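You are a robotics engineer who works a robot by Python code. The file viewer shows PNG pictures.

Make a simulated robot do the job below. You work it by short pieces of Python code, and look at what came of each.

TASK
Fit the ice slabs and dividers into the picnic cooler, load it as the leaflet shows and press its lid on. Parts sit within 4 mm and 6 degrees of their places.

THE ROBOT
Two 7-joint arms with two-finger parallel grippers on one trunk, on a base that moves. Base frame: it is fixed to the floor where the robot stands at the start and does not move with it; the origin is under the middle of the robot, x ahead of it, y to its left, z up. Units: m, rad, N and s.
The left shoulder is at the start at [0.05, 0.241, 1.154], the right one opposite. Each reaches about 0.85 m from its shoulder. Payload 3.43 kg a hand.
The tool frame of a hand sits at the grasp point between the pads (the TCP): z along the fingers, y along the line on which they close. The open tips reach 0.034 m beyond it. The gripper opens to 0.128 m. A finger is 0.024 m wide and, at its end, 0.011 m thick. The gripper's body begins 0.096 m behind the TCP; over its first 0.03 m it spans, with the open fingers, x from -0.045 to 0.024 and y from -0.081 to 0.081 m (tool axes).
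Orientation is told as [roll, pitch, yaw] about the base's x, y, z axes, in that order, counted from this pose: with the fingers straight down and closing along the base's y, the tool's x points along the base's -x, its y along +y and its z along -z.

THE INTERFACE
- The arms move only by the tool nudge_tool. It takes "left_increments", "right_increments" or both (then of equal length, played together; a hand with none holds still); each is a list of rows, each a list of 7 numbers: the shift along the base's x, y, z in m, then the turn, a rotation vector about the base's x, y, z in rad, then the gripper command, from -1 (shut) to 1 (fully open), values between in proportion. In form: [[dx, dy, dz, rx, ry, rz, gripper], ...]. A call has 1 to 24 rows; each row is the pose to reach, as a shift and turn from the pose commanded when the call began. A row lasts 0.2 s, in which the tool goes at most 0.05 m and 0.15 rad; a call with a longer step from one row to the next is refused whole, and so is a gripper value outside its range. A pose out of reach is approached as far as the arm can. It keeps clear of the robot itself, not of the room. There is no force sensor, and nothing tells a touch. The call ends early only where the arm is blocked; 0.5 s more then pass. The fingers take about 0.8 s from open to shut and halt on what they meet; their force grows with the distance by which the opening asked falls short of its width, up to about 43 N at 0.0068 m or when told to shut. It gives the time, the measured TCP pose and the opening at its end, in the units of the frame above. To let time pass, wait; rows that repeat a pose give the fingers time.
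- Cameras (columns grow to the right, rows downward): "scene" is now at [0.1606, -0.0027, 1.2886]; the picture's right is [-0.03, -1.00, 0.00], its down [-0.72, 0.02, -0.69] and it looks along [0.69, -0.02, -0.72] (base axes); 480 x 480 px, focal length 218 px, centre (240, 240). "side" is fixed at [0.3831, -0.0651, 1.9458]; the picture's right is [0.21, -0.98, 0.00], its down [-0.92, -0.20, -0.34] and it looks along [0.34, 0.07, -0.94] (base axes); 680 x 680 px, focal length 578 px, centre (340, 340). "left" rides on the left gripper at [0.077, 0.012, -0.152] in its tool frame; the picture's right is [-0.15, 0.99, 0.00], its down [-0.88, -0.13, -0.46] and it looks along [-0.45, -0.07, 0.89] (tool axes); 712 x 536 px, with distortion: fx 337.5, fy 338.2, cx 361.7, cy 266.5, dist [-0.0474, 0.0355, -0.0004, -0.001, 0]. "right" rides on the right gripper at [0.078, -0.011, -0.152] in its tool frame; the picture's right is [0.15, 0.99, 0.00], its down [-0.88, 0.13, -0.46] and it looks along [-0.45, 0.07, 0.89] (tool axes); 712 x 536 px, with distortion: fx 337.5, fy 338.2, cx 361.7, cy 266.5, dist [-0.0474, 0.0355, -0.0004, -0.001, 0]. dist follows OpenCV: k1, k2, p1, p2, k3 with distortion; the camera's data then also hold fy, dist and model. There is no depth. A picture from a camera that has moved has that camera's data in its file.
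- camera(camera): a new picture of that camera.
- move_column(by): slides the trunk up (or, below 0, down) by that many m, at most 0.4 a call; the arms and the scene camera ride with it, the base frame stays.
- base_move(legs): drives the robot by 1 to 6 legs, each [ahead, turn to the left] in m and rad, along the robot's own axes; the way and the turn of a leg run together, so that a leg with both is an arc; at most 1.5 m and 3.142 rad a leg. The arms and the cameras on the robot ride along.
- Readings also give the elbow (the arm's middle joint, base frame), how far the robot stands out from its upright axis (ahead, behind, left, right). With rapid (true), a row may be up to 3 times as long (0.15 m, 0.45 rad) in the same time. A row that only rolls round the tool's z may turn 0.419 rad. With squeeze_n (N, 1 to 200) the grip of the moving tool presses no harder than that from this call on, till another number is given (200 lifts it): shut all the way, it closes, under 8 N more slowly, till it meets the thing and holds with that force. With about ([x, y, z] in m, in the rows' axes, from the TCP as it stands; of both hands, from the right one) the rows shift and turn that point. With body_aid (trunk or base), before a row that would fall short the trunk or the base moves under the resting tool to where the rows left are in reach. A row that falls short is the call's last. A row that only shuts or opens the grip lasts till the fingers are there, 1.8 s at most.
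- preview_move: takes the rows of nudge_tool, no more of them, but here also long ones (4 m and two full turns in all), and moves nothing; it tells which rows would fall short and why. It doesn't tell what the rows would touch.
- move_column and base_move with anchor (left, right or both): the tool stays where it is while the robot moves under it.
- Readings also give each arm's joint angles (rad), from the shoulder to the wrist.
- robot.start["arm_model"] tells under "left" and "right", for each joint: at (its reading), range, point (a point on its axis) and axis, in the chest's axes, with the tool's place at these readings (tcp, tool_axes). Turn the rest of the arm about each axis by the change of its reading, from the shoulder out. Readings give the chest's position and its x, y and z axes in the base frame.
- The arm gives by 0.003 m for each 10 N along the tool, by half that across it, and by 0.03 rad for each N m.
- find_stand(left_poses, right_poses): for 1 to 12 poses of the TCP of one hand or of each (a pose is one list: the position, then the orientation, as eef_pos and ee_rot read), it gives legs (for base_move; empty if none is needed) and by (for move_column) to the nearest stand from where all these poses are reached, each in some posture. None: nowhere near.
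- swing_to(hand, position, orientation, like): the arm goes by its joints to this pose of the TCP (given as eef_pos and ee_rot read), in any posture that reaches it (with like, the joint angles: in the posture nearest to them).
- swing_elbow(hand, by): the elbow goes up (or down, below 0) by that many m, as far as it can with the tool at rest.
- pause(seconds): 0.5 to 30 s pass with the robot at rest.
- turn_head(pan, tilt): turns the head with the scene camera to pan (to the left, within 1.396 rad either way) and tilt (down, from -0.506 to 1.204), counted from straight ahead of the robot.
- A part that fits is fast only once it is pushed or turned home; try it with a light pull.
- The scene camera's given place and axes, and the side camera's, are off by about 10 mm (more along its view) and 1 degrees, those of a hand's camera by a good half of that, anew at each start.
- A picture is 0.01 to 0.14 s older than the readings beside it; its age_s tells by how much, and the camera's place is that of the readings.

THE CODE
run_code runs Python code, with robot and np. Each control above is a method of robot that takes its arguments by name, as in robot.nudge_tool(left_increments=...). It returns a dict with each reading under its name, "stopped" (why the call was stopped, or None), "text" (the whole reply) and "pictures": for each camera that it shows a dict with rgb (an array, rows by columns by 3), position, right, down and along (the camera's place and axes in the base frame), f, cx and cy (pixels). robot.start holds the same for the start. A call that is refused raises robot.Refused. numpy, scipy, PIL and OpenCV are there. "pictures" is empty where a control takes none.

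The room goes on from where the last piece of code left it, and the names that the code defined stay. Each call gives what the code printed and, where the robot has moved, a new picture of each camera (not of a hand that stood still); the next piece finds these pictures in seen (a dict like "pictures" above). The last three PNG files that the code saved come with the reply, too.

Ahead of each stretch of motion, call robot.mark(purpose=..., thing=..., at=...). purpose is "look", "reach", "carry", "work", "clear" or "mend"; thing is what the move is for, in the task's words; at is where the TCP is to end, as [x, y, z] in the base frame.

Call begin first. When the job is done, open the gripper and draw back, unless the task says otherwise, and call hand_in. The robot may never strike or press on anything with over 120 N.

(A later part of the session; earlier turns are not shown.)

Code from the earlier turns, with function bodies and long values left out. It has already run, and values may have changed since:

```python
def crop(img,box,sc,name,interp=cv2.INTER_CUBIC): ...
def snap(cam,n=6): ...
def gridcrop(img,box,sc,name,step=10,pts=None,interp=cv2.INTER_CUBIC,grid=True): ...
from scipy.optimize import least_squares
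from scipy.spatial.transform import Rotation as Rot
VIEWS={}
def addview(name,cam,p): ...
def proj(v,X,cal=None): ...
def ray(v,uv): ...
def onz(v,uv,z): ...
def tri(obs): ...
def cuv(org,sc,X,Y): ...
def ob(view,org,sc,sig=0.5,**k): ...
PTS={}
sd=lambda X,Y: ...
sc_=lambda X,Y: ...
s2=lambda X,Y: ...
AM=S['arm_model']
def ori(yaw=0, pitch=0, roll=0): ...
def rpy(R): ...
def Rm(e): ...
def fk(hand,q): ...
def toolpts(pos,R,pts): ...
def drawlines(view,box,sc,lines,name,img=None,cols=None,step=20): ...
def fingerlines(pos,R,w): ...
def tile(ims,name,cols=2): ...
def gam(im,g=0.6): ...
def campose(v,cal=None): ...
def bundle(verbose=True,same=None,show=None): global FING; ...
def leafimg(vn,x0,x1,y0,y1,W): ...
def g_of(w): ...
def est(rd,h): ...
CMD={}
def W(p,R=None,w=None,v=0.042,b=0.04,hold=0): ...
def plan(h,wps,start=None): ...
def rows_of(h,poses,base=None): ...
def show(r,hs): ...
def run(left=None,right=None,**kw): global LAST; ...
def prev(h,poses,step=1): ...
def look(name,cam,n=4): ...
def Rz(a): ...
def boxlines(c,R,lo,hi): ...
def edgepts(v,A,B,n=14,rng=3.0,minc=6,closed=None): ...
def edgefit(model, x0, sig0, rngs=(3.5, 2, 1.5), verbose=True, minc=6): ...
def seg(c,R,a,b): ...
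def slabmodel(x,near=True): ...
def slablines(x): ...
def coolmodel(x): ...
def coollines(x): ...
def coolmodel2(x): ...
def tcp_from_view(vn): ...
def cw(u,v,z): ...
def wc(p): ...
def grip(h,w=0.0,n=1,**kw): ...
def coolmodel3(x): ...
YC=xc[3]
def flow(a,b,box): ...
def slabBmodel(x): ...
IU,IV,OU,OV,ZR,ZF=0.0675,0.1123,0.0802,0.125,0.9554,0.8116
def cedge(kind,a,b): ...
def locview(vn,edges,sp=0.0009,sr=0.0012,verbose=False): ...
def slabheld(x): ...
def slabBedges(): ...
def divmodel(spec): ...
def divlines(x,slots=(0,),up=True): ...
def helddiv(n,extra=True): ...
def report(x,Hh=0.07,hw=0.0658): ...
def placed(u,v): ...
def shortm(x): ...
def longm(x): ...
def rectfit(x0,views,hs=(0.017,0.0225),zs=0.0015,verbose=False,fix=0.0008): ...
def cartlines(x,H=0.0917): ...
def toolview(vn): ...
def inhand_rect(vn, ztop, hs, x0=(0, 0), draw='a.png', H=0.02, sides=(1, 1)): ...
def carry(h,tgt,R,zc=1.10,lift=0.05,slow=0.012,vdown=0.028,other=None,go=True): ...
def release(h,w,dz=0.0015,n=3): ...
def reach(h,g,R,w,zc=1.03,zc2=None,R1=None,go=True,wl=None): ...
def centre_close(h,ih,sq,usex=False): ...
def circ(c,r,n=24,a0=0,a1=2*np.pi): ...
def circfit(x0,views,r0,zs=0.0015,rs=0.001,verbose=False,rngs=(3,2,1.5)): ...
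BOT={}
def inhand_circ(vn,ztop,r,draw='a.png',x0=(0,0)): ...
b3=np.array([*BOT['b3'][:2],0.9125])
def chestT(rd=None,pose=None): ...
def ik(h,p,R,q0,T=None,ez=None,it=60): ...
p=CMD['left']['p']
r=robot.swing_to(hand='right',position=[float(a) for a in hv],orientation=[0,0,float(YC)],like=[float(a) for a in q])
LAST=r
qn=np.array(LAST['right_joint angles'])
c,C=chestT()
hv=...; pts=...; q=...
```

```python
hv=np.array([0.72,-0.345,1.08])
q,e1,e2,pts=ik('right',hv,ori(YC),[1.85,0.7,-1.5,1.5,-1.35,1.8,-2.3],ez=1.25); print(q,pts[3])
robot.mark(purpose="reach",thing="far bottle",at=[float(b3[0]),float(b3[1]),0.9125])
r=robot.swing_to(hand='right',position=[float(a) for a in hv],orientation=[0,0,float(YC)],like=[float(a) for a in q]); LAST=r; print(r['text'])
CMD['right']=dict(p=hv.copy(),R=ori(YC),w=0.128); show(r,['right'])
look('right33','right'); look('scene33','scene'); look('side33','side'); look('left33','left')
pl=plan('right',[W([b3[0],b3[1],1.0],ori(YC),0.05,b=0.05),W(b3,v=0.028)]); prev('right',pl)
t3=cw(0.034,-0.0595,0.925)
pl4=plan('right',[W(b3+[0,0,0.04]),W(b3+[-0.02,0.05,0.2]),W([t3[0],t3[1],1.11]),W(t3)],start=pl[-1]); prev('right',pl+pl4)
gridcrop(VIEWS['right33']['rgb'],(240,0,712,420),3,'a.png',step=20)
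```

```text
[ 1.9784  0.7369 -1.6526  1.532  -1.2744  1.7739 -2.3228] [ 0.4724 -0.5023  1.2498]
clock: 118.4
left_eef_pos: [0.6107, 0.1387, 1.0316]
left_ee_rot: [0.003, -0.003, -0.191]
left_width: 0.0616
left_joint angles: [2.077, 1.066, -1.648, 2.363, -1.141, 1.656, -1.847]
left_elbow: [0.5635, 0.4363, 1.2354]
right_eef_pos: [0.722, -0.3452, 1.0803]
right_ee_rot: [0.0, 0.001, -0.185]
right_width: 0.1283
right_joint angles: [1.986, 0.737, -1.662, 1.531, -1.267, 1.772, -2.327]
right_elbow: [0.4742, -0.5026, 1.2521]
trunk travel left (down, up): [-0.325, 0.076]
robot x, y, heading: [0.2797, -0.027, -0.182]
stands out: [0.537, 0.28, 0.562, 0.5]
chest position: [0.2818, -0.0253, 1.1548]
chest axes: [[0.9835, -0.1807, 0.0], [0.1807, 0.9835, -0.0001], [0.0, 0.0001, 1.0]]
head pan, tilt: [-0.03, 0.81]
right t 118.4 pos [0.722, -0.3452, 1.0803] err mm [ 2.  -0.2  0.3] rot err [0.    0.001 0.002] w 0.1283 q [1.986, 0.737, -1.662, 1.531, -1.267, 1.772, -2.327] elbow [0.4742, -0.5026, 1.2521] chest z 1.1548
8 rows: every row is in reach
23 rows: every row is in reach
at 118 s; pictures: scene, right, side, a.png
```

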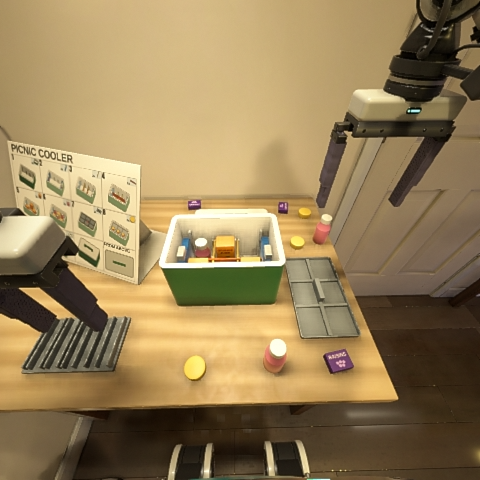

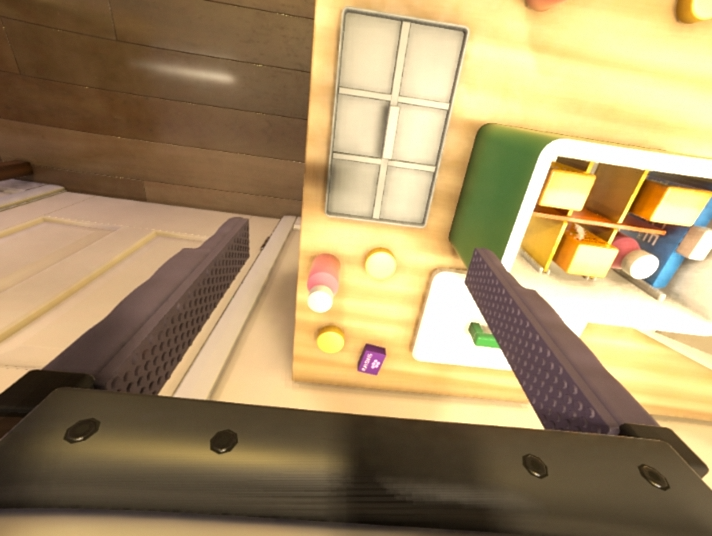

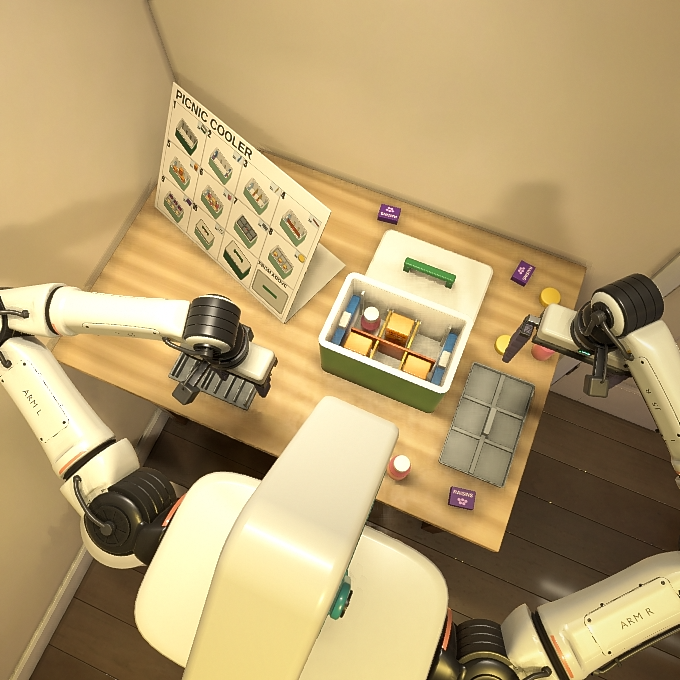

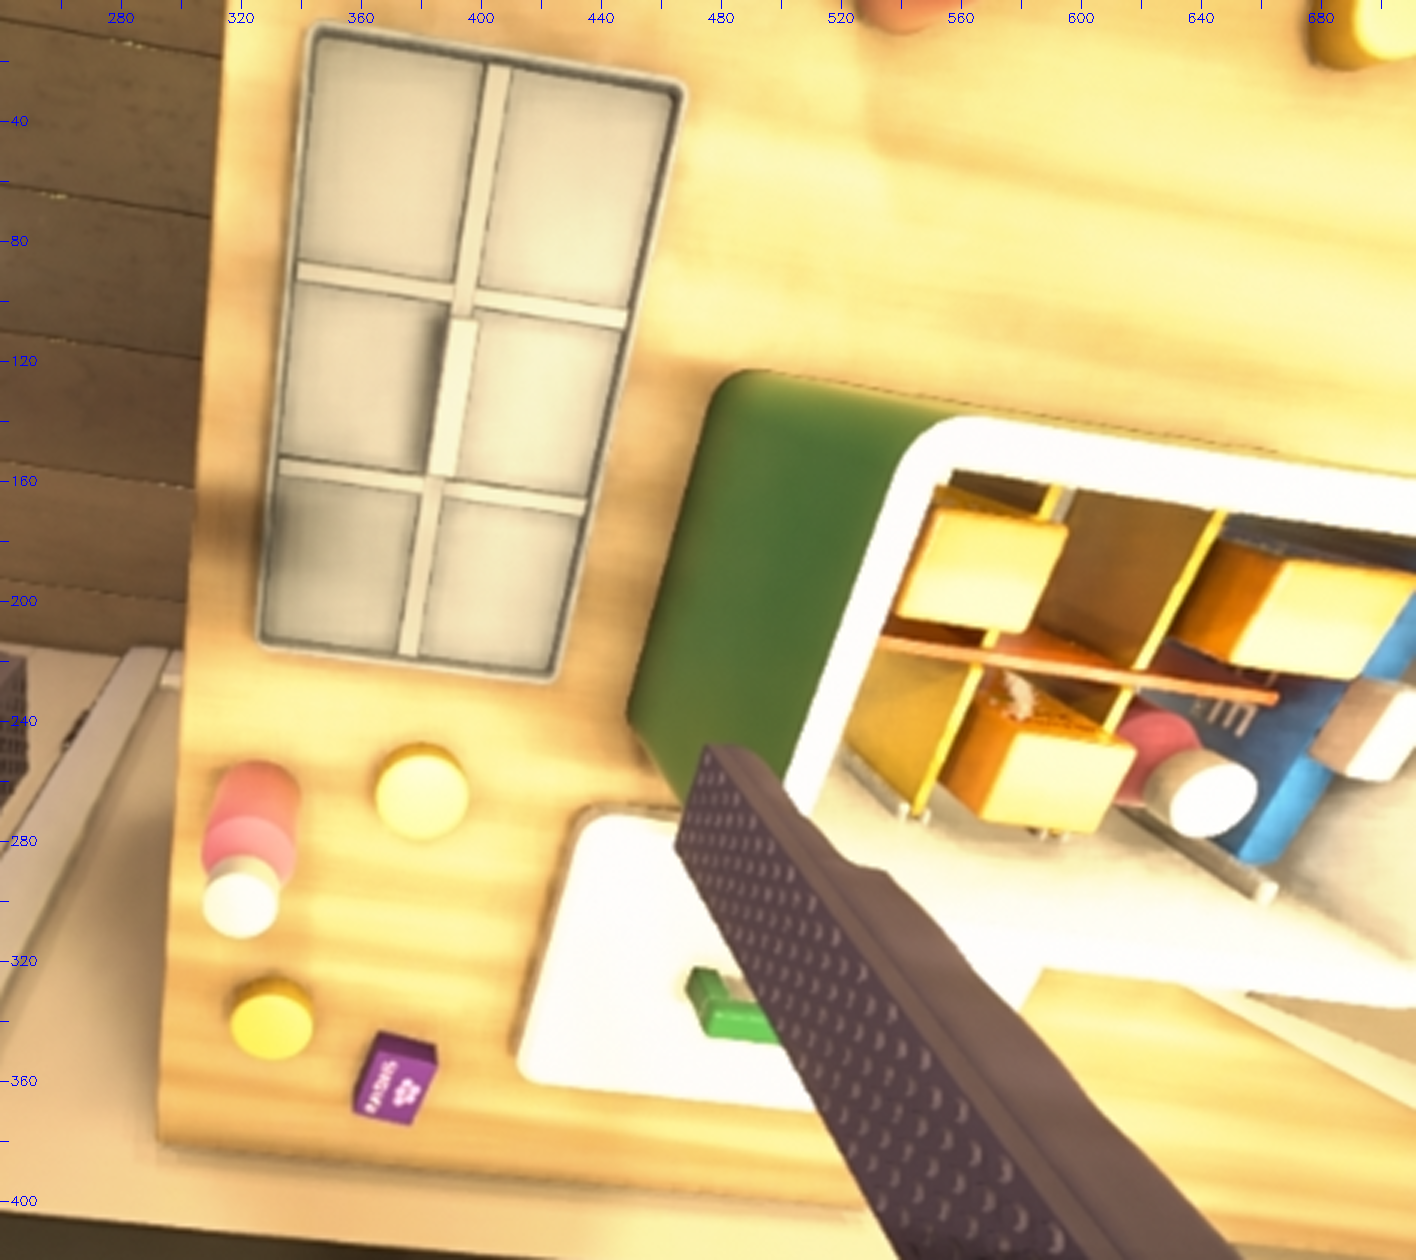

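```python
locview('right33',[('oF',-.1,.05),('oR',-.06,.05),('iR',-.05,.05),('bR',-.06,.06),('iF',-.1,.03)],sp=0.0012)
BOT['b3']=circfit(BOT['b3'][:3],['left11','left15','right1','right33','scene2','side0'],0.0145,zs=0.0005); print(BOT['b3'],wc(tcp_from_view('right33')[2]),tcp_from_view('right33'))
b3=np.array([*BOT['b3'][:2],0.9125])-[0.0008,0,0]
robot.mark(purpose="reach",thing="far bottle",at=list(b3))
run(right=plan('right',[W([b3[0],b3[1],1.0],ori(YC),0.05,b=0.05),W(b3,v=0.025)]))
look('right34','right')
ih=inhand_circ('right34',0.9125-0.8928,0.0145)
gridcrop(VIEWS['right34']['rgb'],(240,100,712,420),3,'b.png',step=20)
```

```text
right33 d [-0.6  1.9  0.4  0.6 -0.   0.2]
[ 0.8505 -0.398   0.8936  0.0147] [-0.0059 -0.2563  1.0807] (array([ 0.7202, -0.3463,  1.0803]), array([-0.0012,  0.0018, -0.1866]), array([ 0.7196, -0.3444,  1.0807]))
["right joints allow a turn about the tool's z of: [5.76, -0.175]"]
right t 120.6 pos [0.849, -0.3983, 0.9119] err mm [-0.7 -0.3 -0.6] rot err [ 0.001 -0.     0.   ] w 0.0504 q [1.621, 0.443, -1.723, 0.824, -1.447, 1.504, -2.763] elbow [0.5523, -0.4361, 1.165] chest z 1.1548
in hand [-2.7  0.8 19.6 14.5]
at 121 s; pictures: scene, right, side, a.png, b.png
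```

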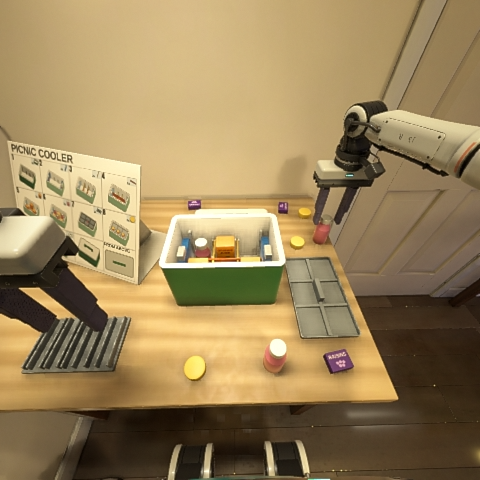

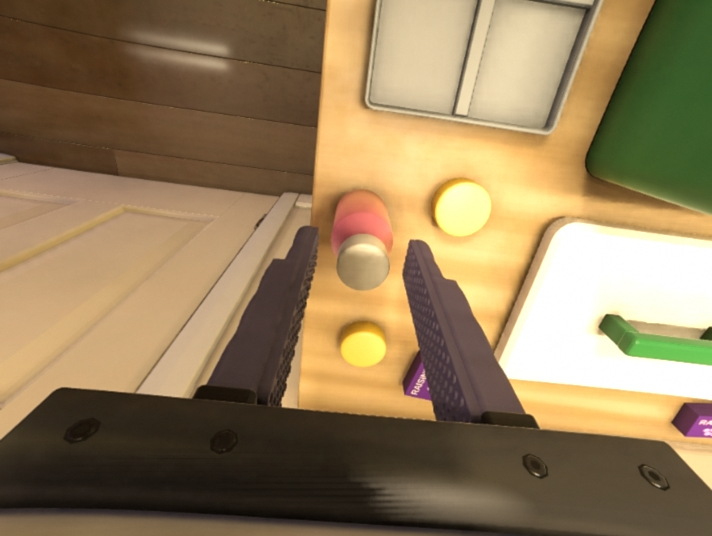

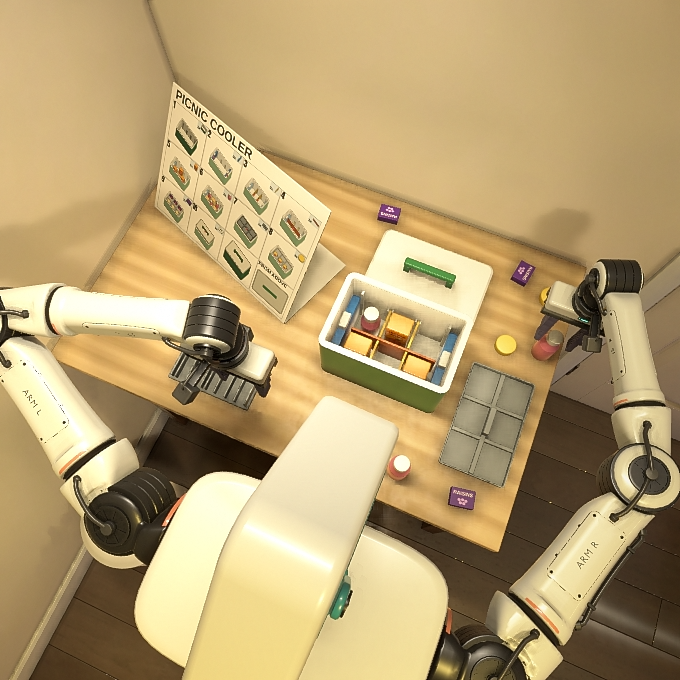

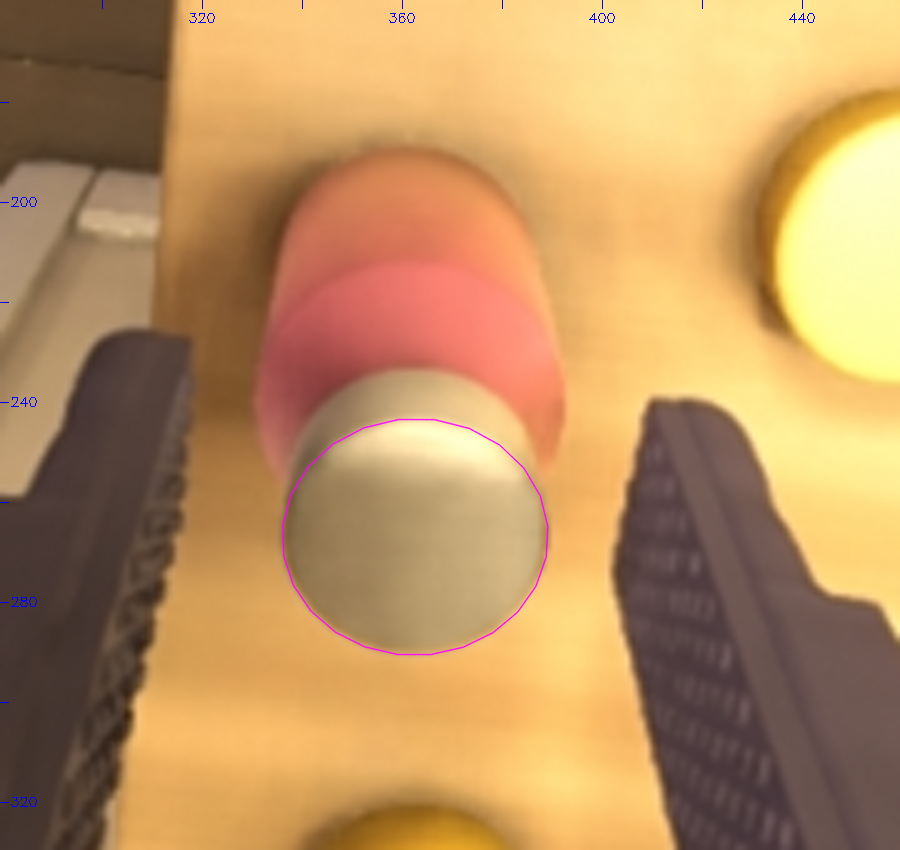

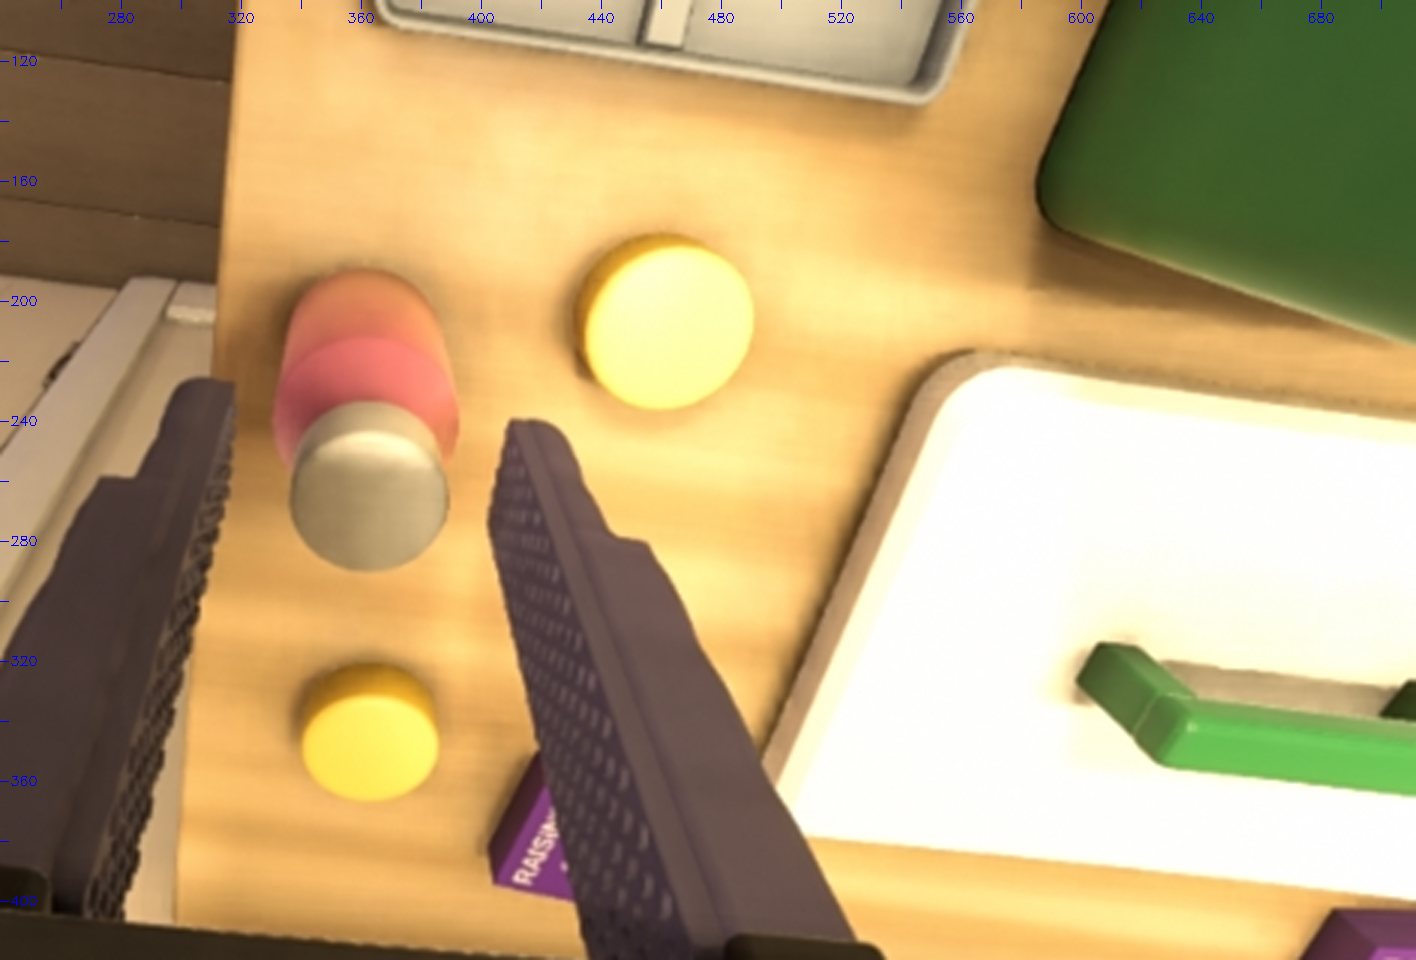

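```python
r=grip('right',0.0,squeeze_n=20)
assert 0.024<r['right_width']<0.032
look('right35','right'); ih=inhand_circ('right35',0.0192,0.0145,draw=None,x0=ih[:2])
g=CMD['right']['p'].copy(); tgt=cw(0.034+ih[0]+0.0005,-0.0595,0.9119+0.013)
robot.mark(purpose="carry",thing="far bottle",at=list(tgt))
run(right=plan('right',[W(g+[0,0,0.04],v=0.03,b=0.02),W(g+[-0.02,0.06,0.198],b=0.05),W([tgt[0],tgt[1],1.11],ori(YC),b=0.03),W(tgt+[0,0,0.012],v=0.028),W(tgt,v=0.008)]))
look('right36','right'); look('scene36','scene')
locview('right36',[('oF',-.1,.03),('iF',-.1,.03),('oR',-.06,.03),('iR',-.05,.03),('iL',-.02,.03),('iB',.02,.1)],sp=0.0012)
ih=inhand_circ('right36',0.019,0.0145,draw=None,x0=ih[:2]); print(wc(tcp_from_view('right36')[2]),wc(CMD['right']['p']))
drawlines('right36',(200,100,560,380),3,[circ(cw(0.034,-0.0595,ZF+0.094),.0145),circ(cw(0.034,-0.0595,ZF),.019)],'a.png')
```

```text
["right joints allow a turn about the tool's z of: [5.76, -0.175]"]
right t 122.5 pos [0.8492, -0.398, 0.9131] err mm [-0.5  0.   0.6] rot err [ 0.003 -0.003 -0.001] w 0.0277 q [1.62, 0.443, -1.723, 0.824, -1.447, 1.504, -2.761] elbow [0.5523, -0.4361, 1.165] chest z 1.1548
in hand [-2.5  0.1 19.2 14.4]
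["right joints allow a turn about the tool's z of: [5.236, -0.873]"]
right t 126.5 pos [0.7951, -0.1598, 0.9273] err mm [ 1.7 -1.7  2.4] rot err [ 0.003 -0.001 -0.001] w 0.0277 q [1.693, 0.204, -1.74, 1.246, -1.408, 1.471, -2.11] elbow [0.5826, -0.3682, 1.1904] chest z 1.1528
right36 d [-0.5  0.3 -0.9 -0.1 -0.   0. ]
in hand [-2.5 -0.  19.  14.5]
[ 0.0328 -0.0601  0.9259] [ 0.032  -0.0595  0.9249]
at 127 s; pictures: scene, right, side, a.png
```

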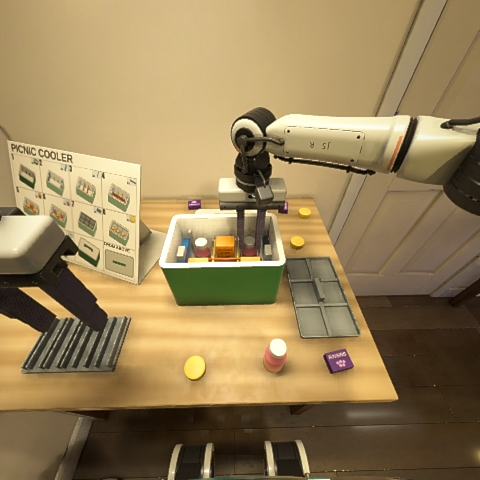

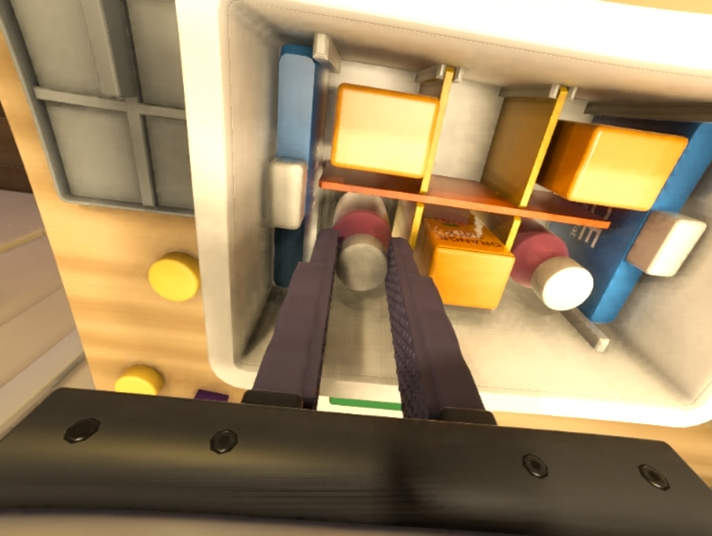

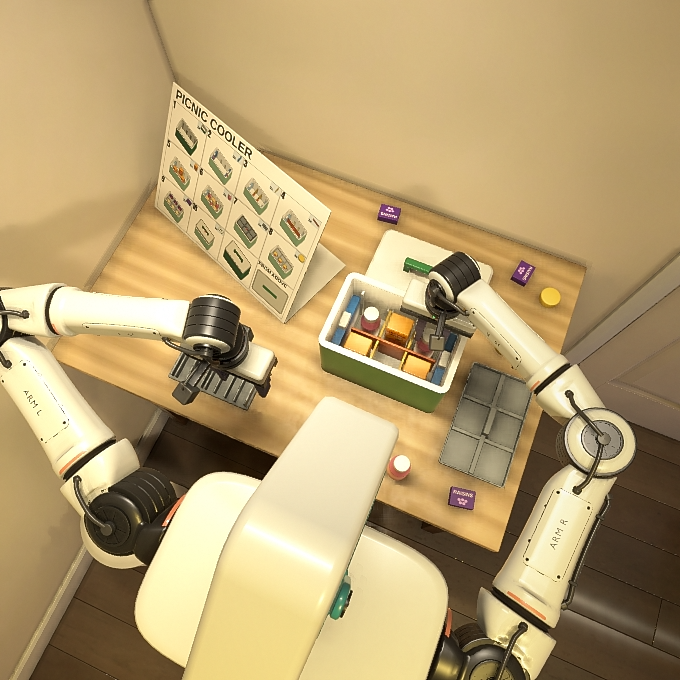

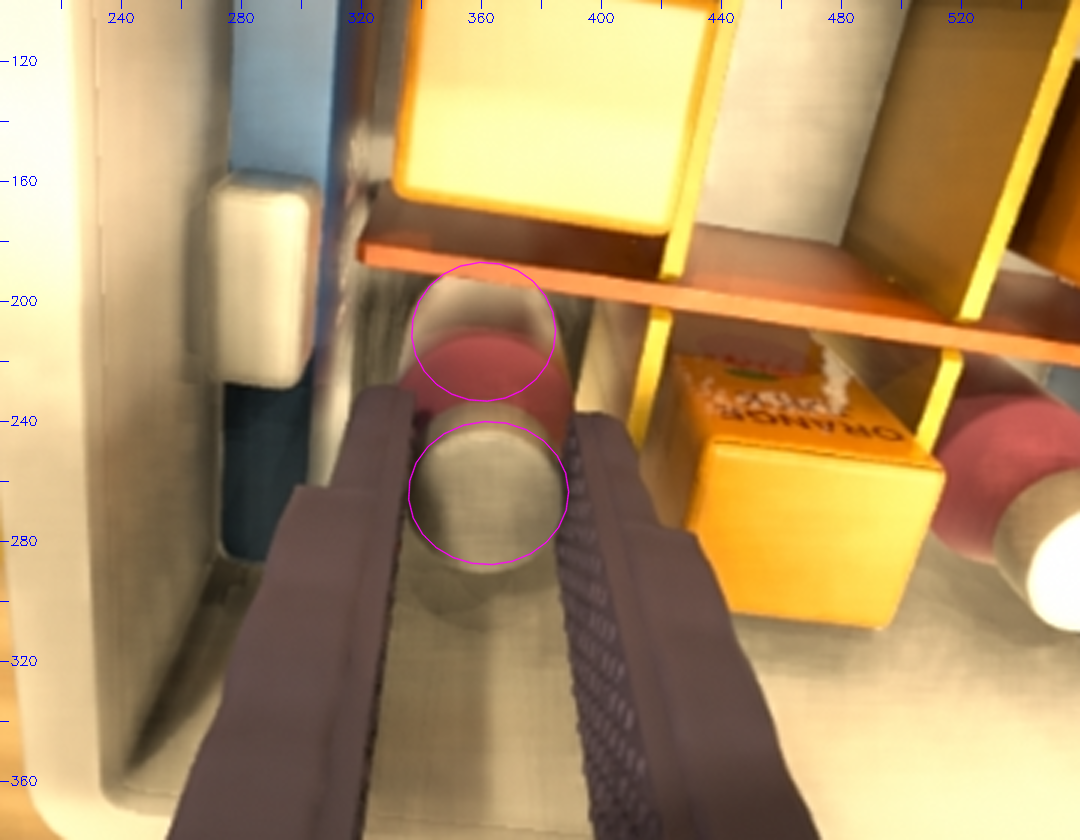

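```python
b2=np.array([*BOT['b2'][:2],0.9125])+[0.001,0,0]
for yaw in (YC,YC+0.6,YC-0.6):
    p=CMD['right']['p']
    pl=plan('right',[W([p[0],p[1],1.03],v=0.035,b=0.03),W([b2[0]+0.02,b2[1],1.01],ori(yaw),0.05,b=0.05),W(b2+[0,0,0.04],v=0.03),W(b2,v=0.025)])
    t2=cw(-0.034,0,0.925)
    pl2=plan('right',[W(b2+[0,0,0.03],b=.02),W(b2+[0.07,0.02,0.2]),W([t2[0],t2[1],1.11],ori(YC)),W(t2)],start=pl[-1]); prev('right',pl); prev('right',pl+pl2)
```

```text
13 rows: every row is in reach
26 rows: every row is in reach
13 rows: every row is in reach
28 rows: every row is in reach
13 rows: every row is in reach
28 rows: every row is in reach
at 127 s; pictures: scene, side
```

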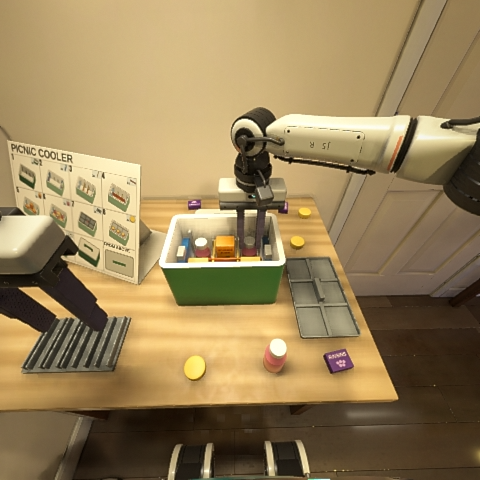

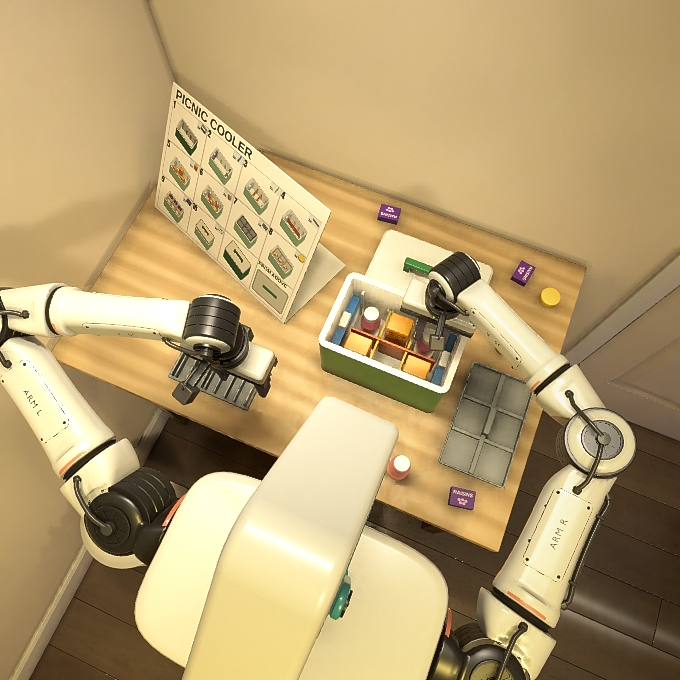

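```python
robot.mark(purpose="clear",thing="far bottle",at=list(CMD['right']['p']))
release('right',0.036,0.001)
p=CMD['right']['p']
robot.mark(purpose="reach",thing="last bottle",at=list(b2))
run(right=plan('right',[W([p[0],p[1],1.035],v=0.035,b=0.03),W([b2[0]+0.01,b2[1],1.015],ori(YC),0.05,b=0.05),W(b2+[0,0,0.04],v=0.03),W(b2,v=0.025)]))
look('right37','right'); look('side37','side')
ih=inhand_circ('right37',0.9125-0.8928,0.0145)
drawlines('side37',(305,260,485,410),6,[circ(cw(0.034,s*0.0595,ZF+0.094),.0145) for s in (-1,1)],'b.png')
```

```text
["right joints allow a turn about the tool's z of: [5.236, -0.873]"]
right t 127.4 pos [0.795, -0.1596, 0.9271] err mm [ 1.6 -1.5  1.2] rot err [ 0.002 -0.002 -0.001] w 0.0359 q [1.695, 0.204, -1.74, 1.248, -1.41, 1.471, -2.108] elbow [0.5819, -0.3695, 1.1868] chest z 1.1527
["right joints allow a turn about the tool's z of: [4.363, -1.571]"]
right t 130.9 pos [0.5519, -0.1509, 0.9121] err mm [ 0.4 -0.5 -0.4] rot err [ 0.002  0.002 -0.005] w 0.0501 q [1.803, 0.478, -1.801, 2.285, -1.491, 1.342, -1.36] elbow [0.5381, -0.4457, 1.2155] chest z 1.1541
in hand [ 1.   0.4 19.7 14.5]
at 131 s; pictures: scene, right, side, a.png, b.png
```

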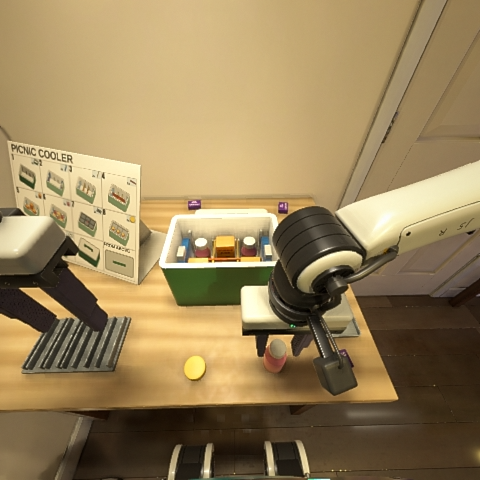

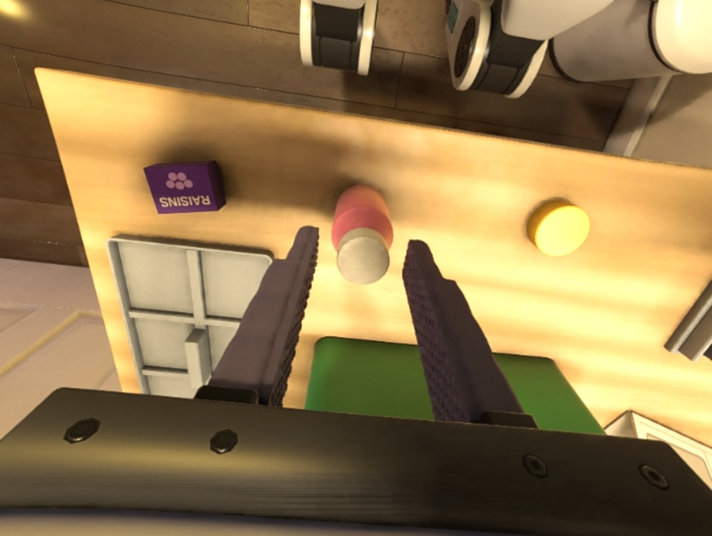

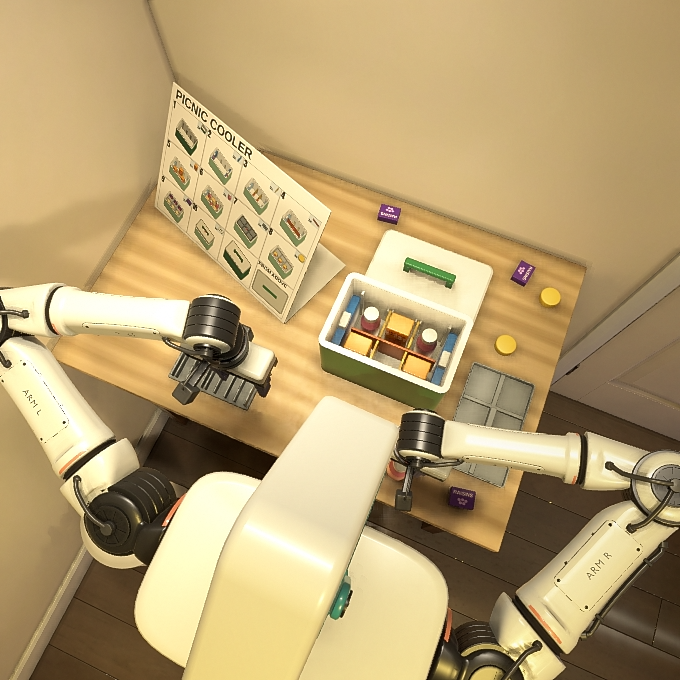

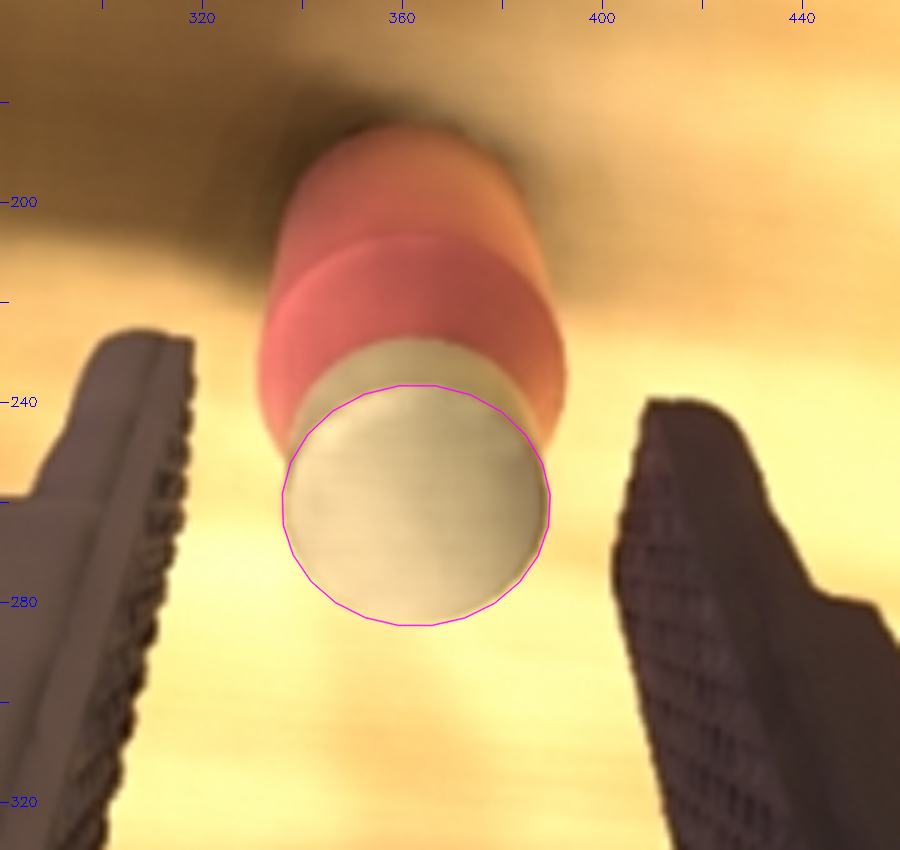

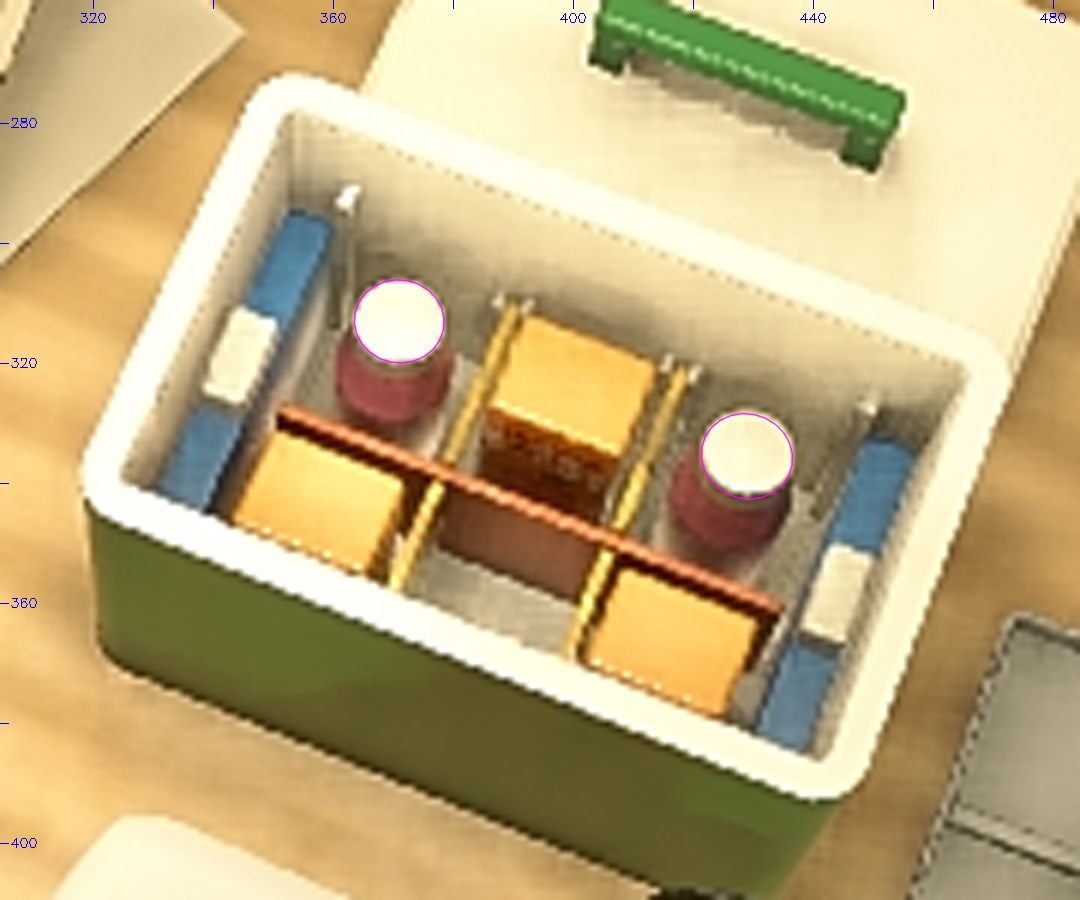

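```python
r=grip('right',0.0,squeeze_n=20)
assert 0.024<r['right_width']<0.032
look('right38','right'); ih=inhand_circ('right38',0.0192,0.0145,draw=None,x0=ih[:2])
g=CMD['right']['p'].copy(); tgt=cw(-0.034+ih[0]-0.0005,0.0005,0.9121+0.013)
robot.mark(purpose="carry",thing="last bottle",at=list(tgt))
run(right=plan('right',[W(g+[0,0,0.03],v=0.03,b=0.015),W(g+[0.07,0.02,0.198],b=0.04),W([tgt[0],tgt[1],1.11],ori(YC+0.002),b=0.03),W(tgt+[0,0,0.012],v=0.028),W(tgt,v=0.008)]))
look('right39','right'); look('scene39','scene')
locview('right39',[('oF',-.1,.1),('iF',-.1,.1),('oR',-.06,.0),('iR',-.05,.0),('iL',-.05,.0),('oL',-.06,0),('bF',-.1,.1)],sp=0.0012)
print(wc(tcp_from_view('right39')[2]),wc(CMD['right']['p']))
drawlines('right39',(200,100,560,380),3,[circ(cw(-0.034,0,ZF+0.094),.0145)],'a.png')
# tray
def traymodel(views):
    def model(x):
        c=np.array(x[:3]); R=Rz(x[3]); a,b=x[4:6]; E=[]
        for v,sides in views:
            w=0.6 if v[0]=='s' else 1
            for k in sides:
                A,B={'n':([-a,-b*.85,0],[-a,b*.85,0]),'f':([a,-b*.85,0],[a,b*.85,0]),'l':([-a*.9,b,0],[a*.9,b,0]),'r':([-a*.9,-b,0],[a*.9,-b,0])}[k]
                E.append((v,)+seg(c,R,A,B)+(w,))
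        return E
    return model
c0=np.mean([PTS[k] for k in('trA','trB','trC','trD')],0); print(c0)
xt=edgefit(traymodel([('right33','nflr'),('right1','flr'),('left11','nr'),('left15','nr'),('left29','nfr'),('left7','l'),('left8','l'),('right34','fr'),('scene2','fl'),('side0','fr')]),[c0[0],c0[1],0.810,-0.178,0.111,0.066],[.002,.002,.002,.02,.002,.002],rngs=(3,2,1.5))
def traylines(x): return boxlines(x[:3],Rz(x[3]),[-x[4],-x[5],-0.01],[x[4],x[5],0])
tile([drawlines('right33',(300,0,490,240),4,traylines(xt),None),drawlines('left29',(0,40,260,340),3,traylines(xt),None)],'b.png')
```

```text
["right joints allow a turn about the tool's z of: [4.363, -1.571]"]
right t 132.7 pos [0.5519, -0.1508, 0.9122] err mm [ 0.4 -0.4 -0.3] rot err [ 0.002  0.002 -0.005] w 0.0277 q [1.803, 0.478, -1.801, 2.285, -1.491, 1.342, -1.36] elbow [0.5381, -0.4457, 1.2155] chest z 1.1541
in hand [ 1.1  0.  19.2 14.3]
["right joints allow a turn about the tool's z of: [5.236, -1.047]"]
right t 136.6 pos [0.7413, -0.0865, 0.9282] err mm [0.9 0.5 3.1] rot err [ 0.001  0.001 -0.007] w 0.0277 q [1.74, 0.112, -1.768, 1.415, -1.374, 1.424, -1.861] elbow [0.5881, -0.3425, 1.2052] chest z 1.1549
right39 d [-1.  -0.9 -0.5 -0.1 -0.7 -0.3]
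[-0.0346 -0.0009  0.9281] [-0.0334  0.0005  0.9251]
[ 0.6771 -0.3083  0.8105]
x [ 0.6763 -0.3093  0.8087 -0.1771  0.1103  0.0654] 
sd [0.1 0.2 0.5 2.2 0.2 0.3] 
res [('right33', 13, -0.5), ('right33', 14, 0.4), ('right33', 14, -0.4), ('right33', 8, -0.1), ('right1', 14, -0.5), ('right1', 13, -0.0), ('right1', 3, 0.2), ('left11', 13, 0.2), ('left11', 14, 0.5), ('left15', 14, -0.1), ('left15', 14, 0.0), ('left29', 14, 0.1), ('left29', 10, 0.2), ('left29', 14, -0.2), ('left7', 12, -0.3), ('left8', 14, 0.8), ('right34', 14, -0.1), ('right34', 0, None), ('scene2', 14, -0.2), ('scene2', 14, 0.1), ('side0', 14, 0.4), ('side0', 14, 1.0)]
at 137 s; pictures: scene, right, side, a.png, b.png
```

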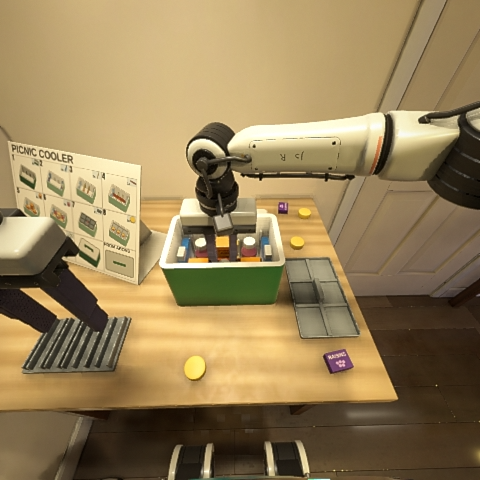

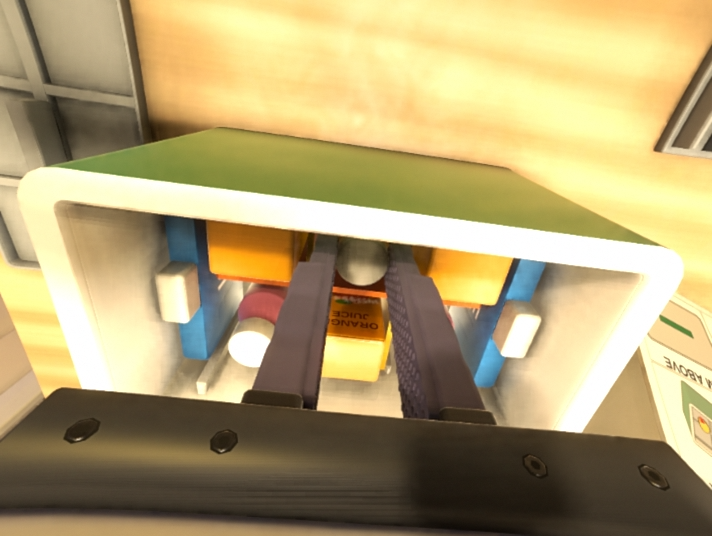

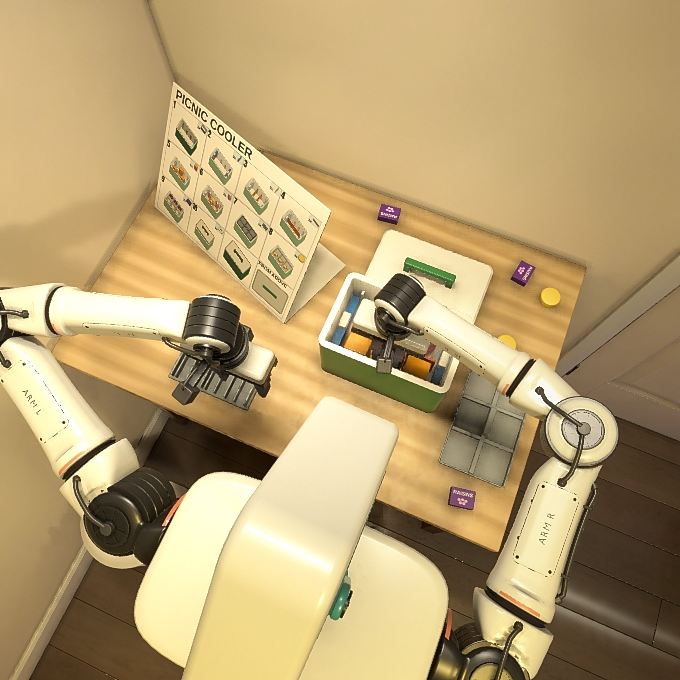

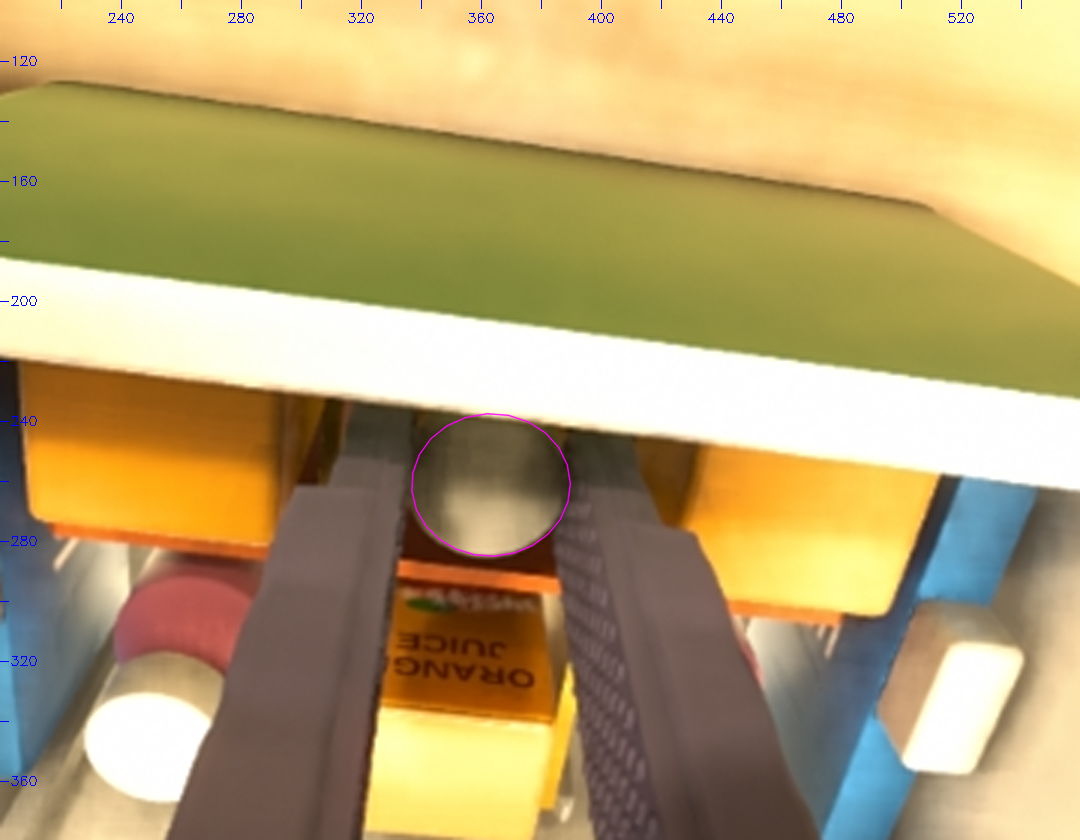

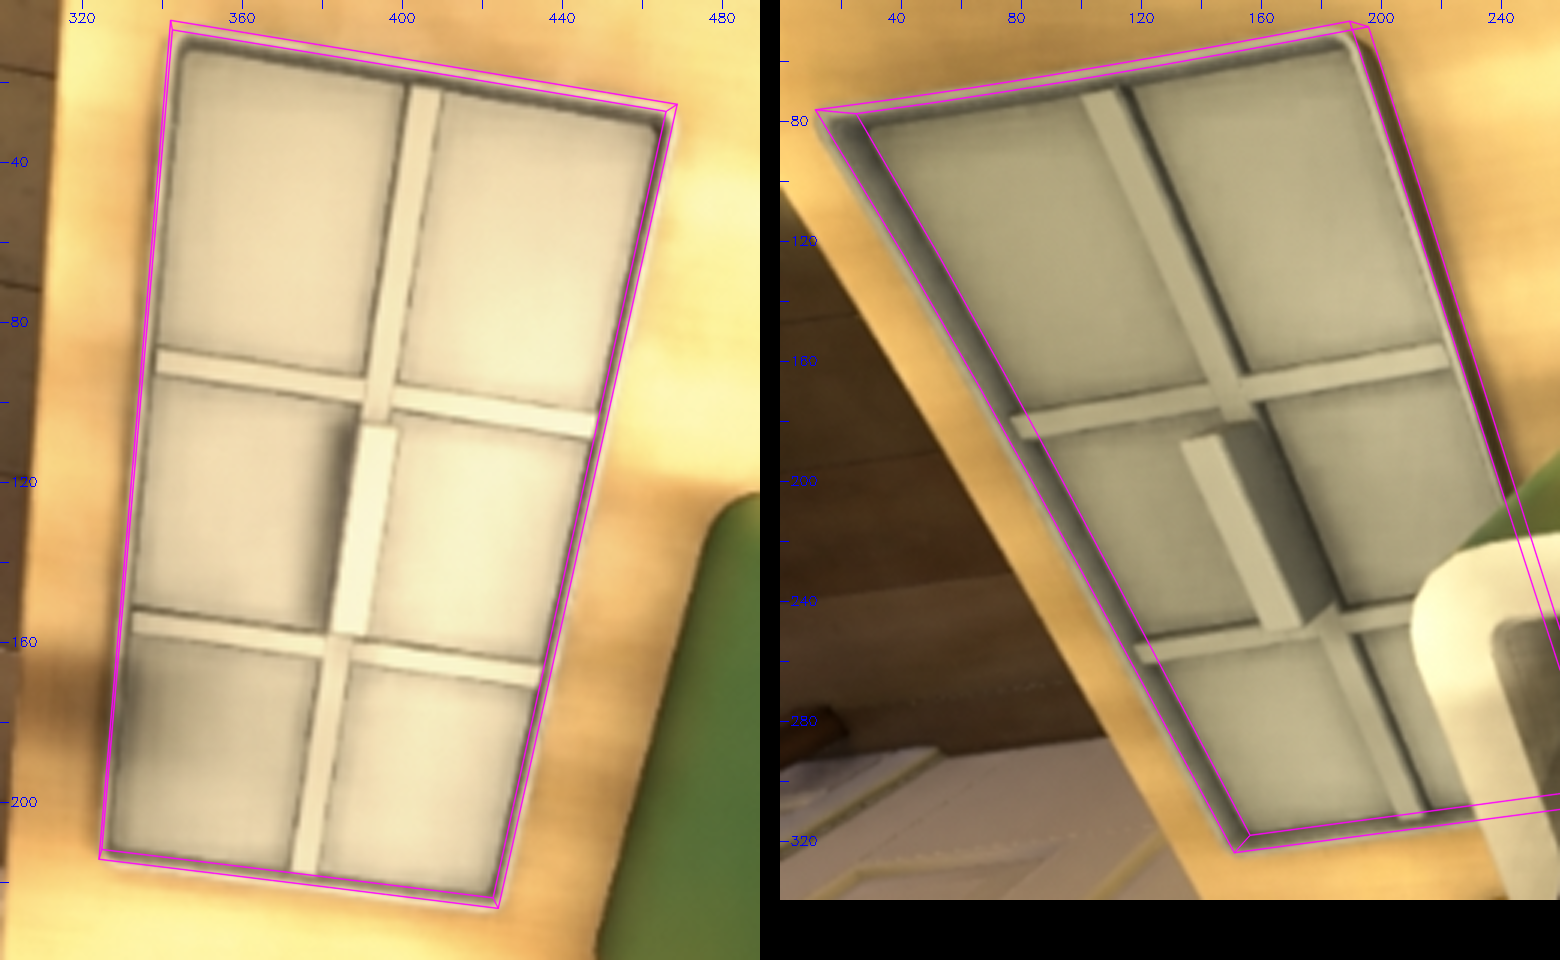

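```python
ra=lambda X,Y:cuv((300,0),4,X,Y); la=lambda X,Y:cuv((0,40),3,X-780,Y)
Rt=Rz(xt[3]); tl=lambda P:Rt.T@(np.array(P)-[xt[0],xt[1],0])
FIN=[tri([('right33',ra(*a)),('left29',la(*b))]) for a,b in [((362,423),(1181,443)),((397,427),(1219,434)),((366,636),(1303,626)),((332,632),(1265,630))]]
print([tl(P) for P in FIN])
for a,b in [((412,87),(1082,96)),((442,91),(1119,89)),((157,351),(1011,418)),((154,372),(1021,440)),((598,416),(1443,344)),((133,611),(1135,648)),((131,631),(1142,664)),((292,873),(1399,820)),((315,876),(1424,817))]:
    print('rib',tl(tri([('right33',ra(*a)),('left29',la(*b))])))
for a,b in [((172,27),(817,112)),((677,104),(1349,31)),((100,855),(1231,851))]: print('rim',tl(tri([('right33',ra(*a)),('left29',la(*b))])))
for a,b in [((184,52),(873,129))]: print('floor',tl(tri([('right33',ra(*a)),('left29',la(*b))])))
gridcrop(VIEWS['right37']['rgb'],(90,220,300,410),6,'a.png')
gridcrop(VIEWS['right36']['rgb'],(0,0,220,230),5,'b.png')
```

```text
[array([-0.0264, -0.0044,  0.829 ]), array([-0.0267,  0.0052,  0.8273]), array([0.0277, 0.0058, 0.8286]), array([ 0.0272, -0.0042,  0.8301])]
rib [-0.1049 -0.0028  0.8095]
rib [-0.1054  0.0051  0.8073]
rib [-0.037  -0.0614  0.8089]
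rib [-0.0314 -0.0616  0.8093]
rib [-0.037   0.0626  0.8092]
rib [ 0.0328 -0.0614  0.8091]
rib [ 0.0383 -0.0615  0.8096]
rib [ 0.1062 -0.0035  0.8099]
rib [0.107  0.0043 0.8084]
rim [-0.1093 -0.0647  0.8092]
rim [-0.1091  0.0651  0.8102]
rim [ 0.1086 -0.0649  0.8102]
floor [-0.106  -0.0617  0.8009]
at 137 s; pictures: a.png, b.png
```

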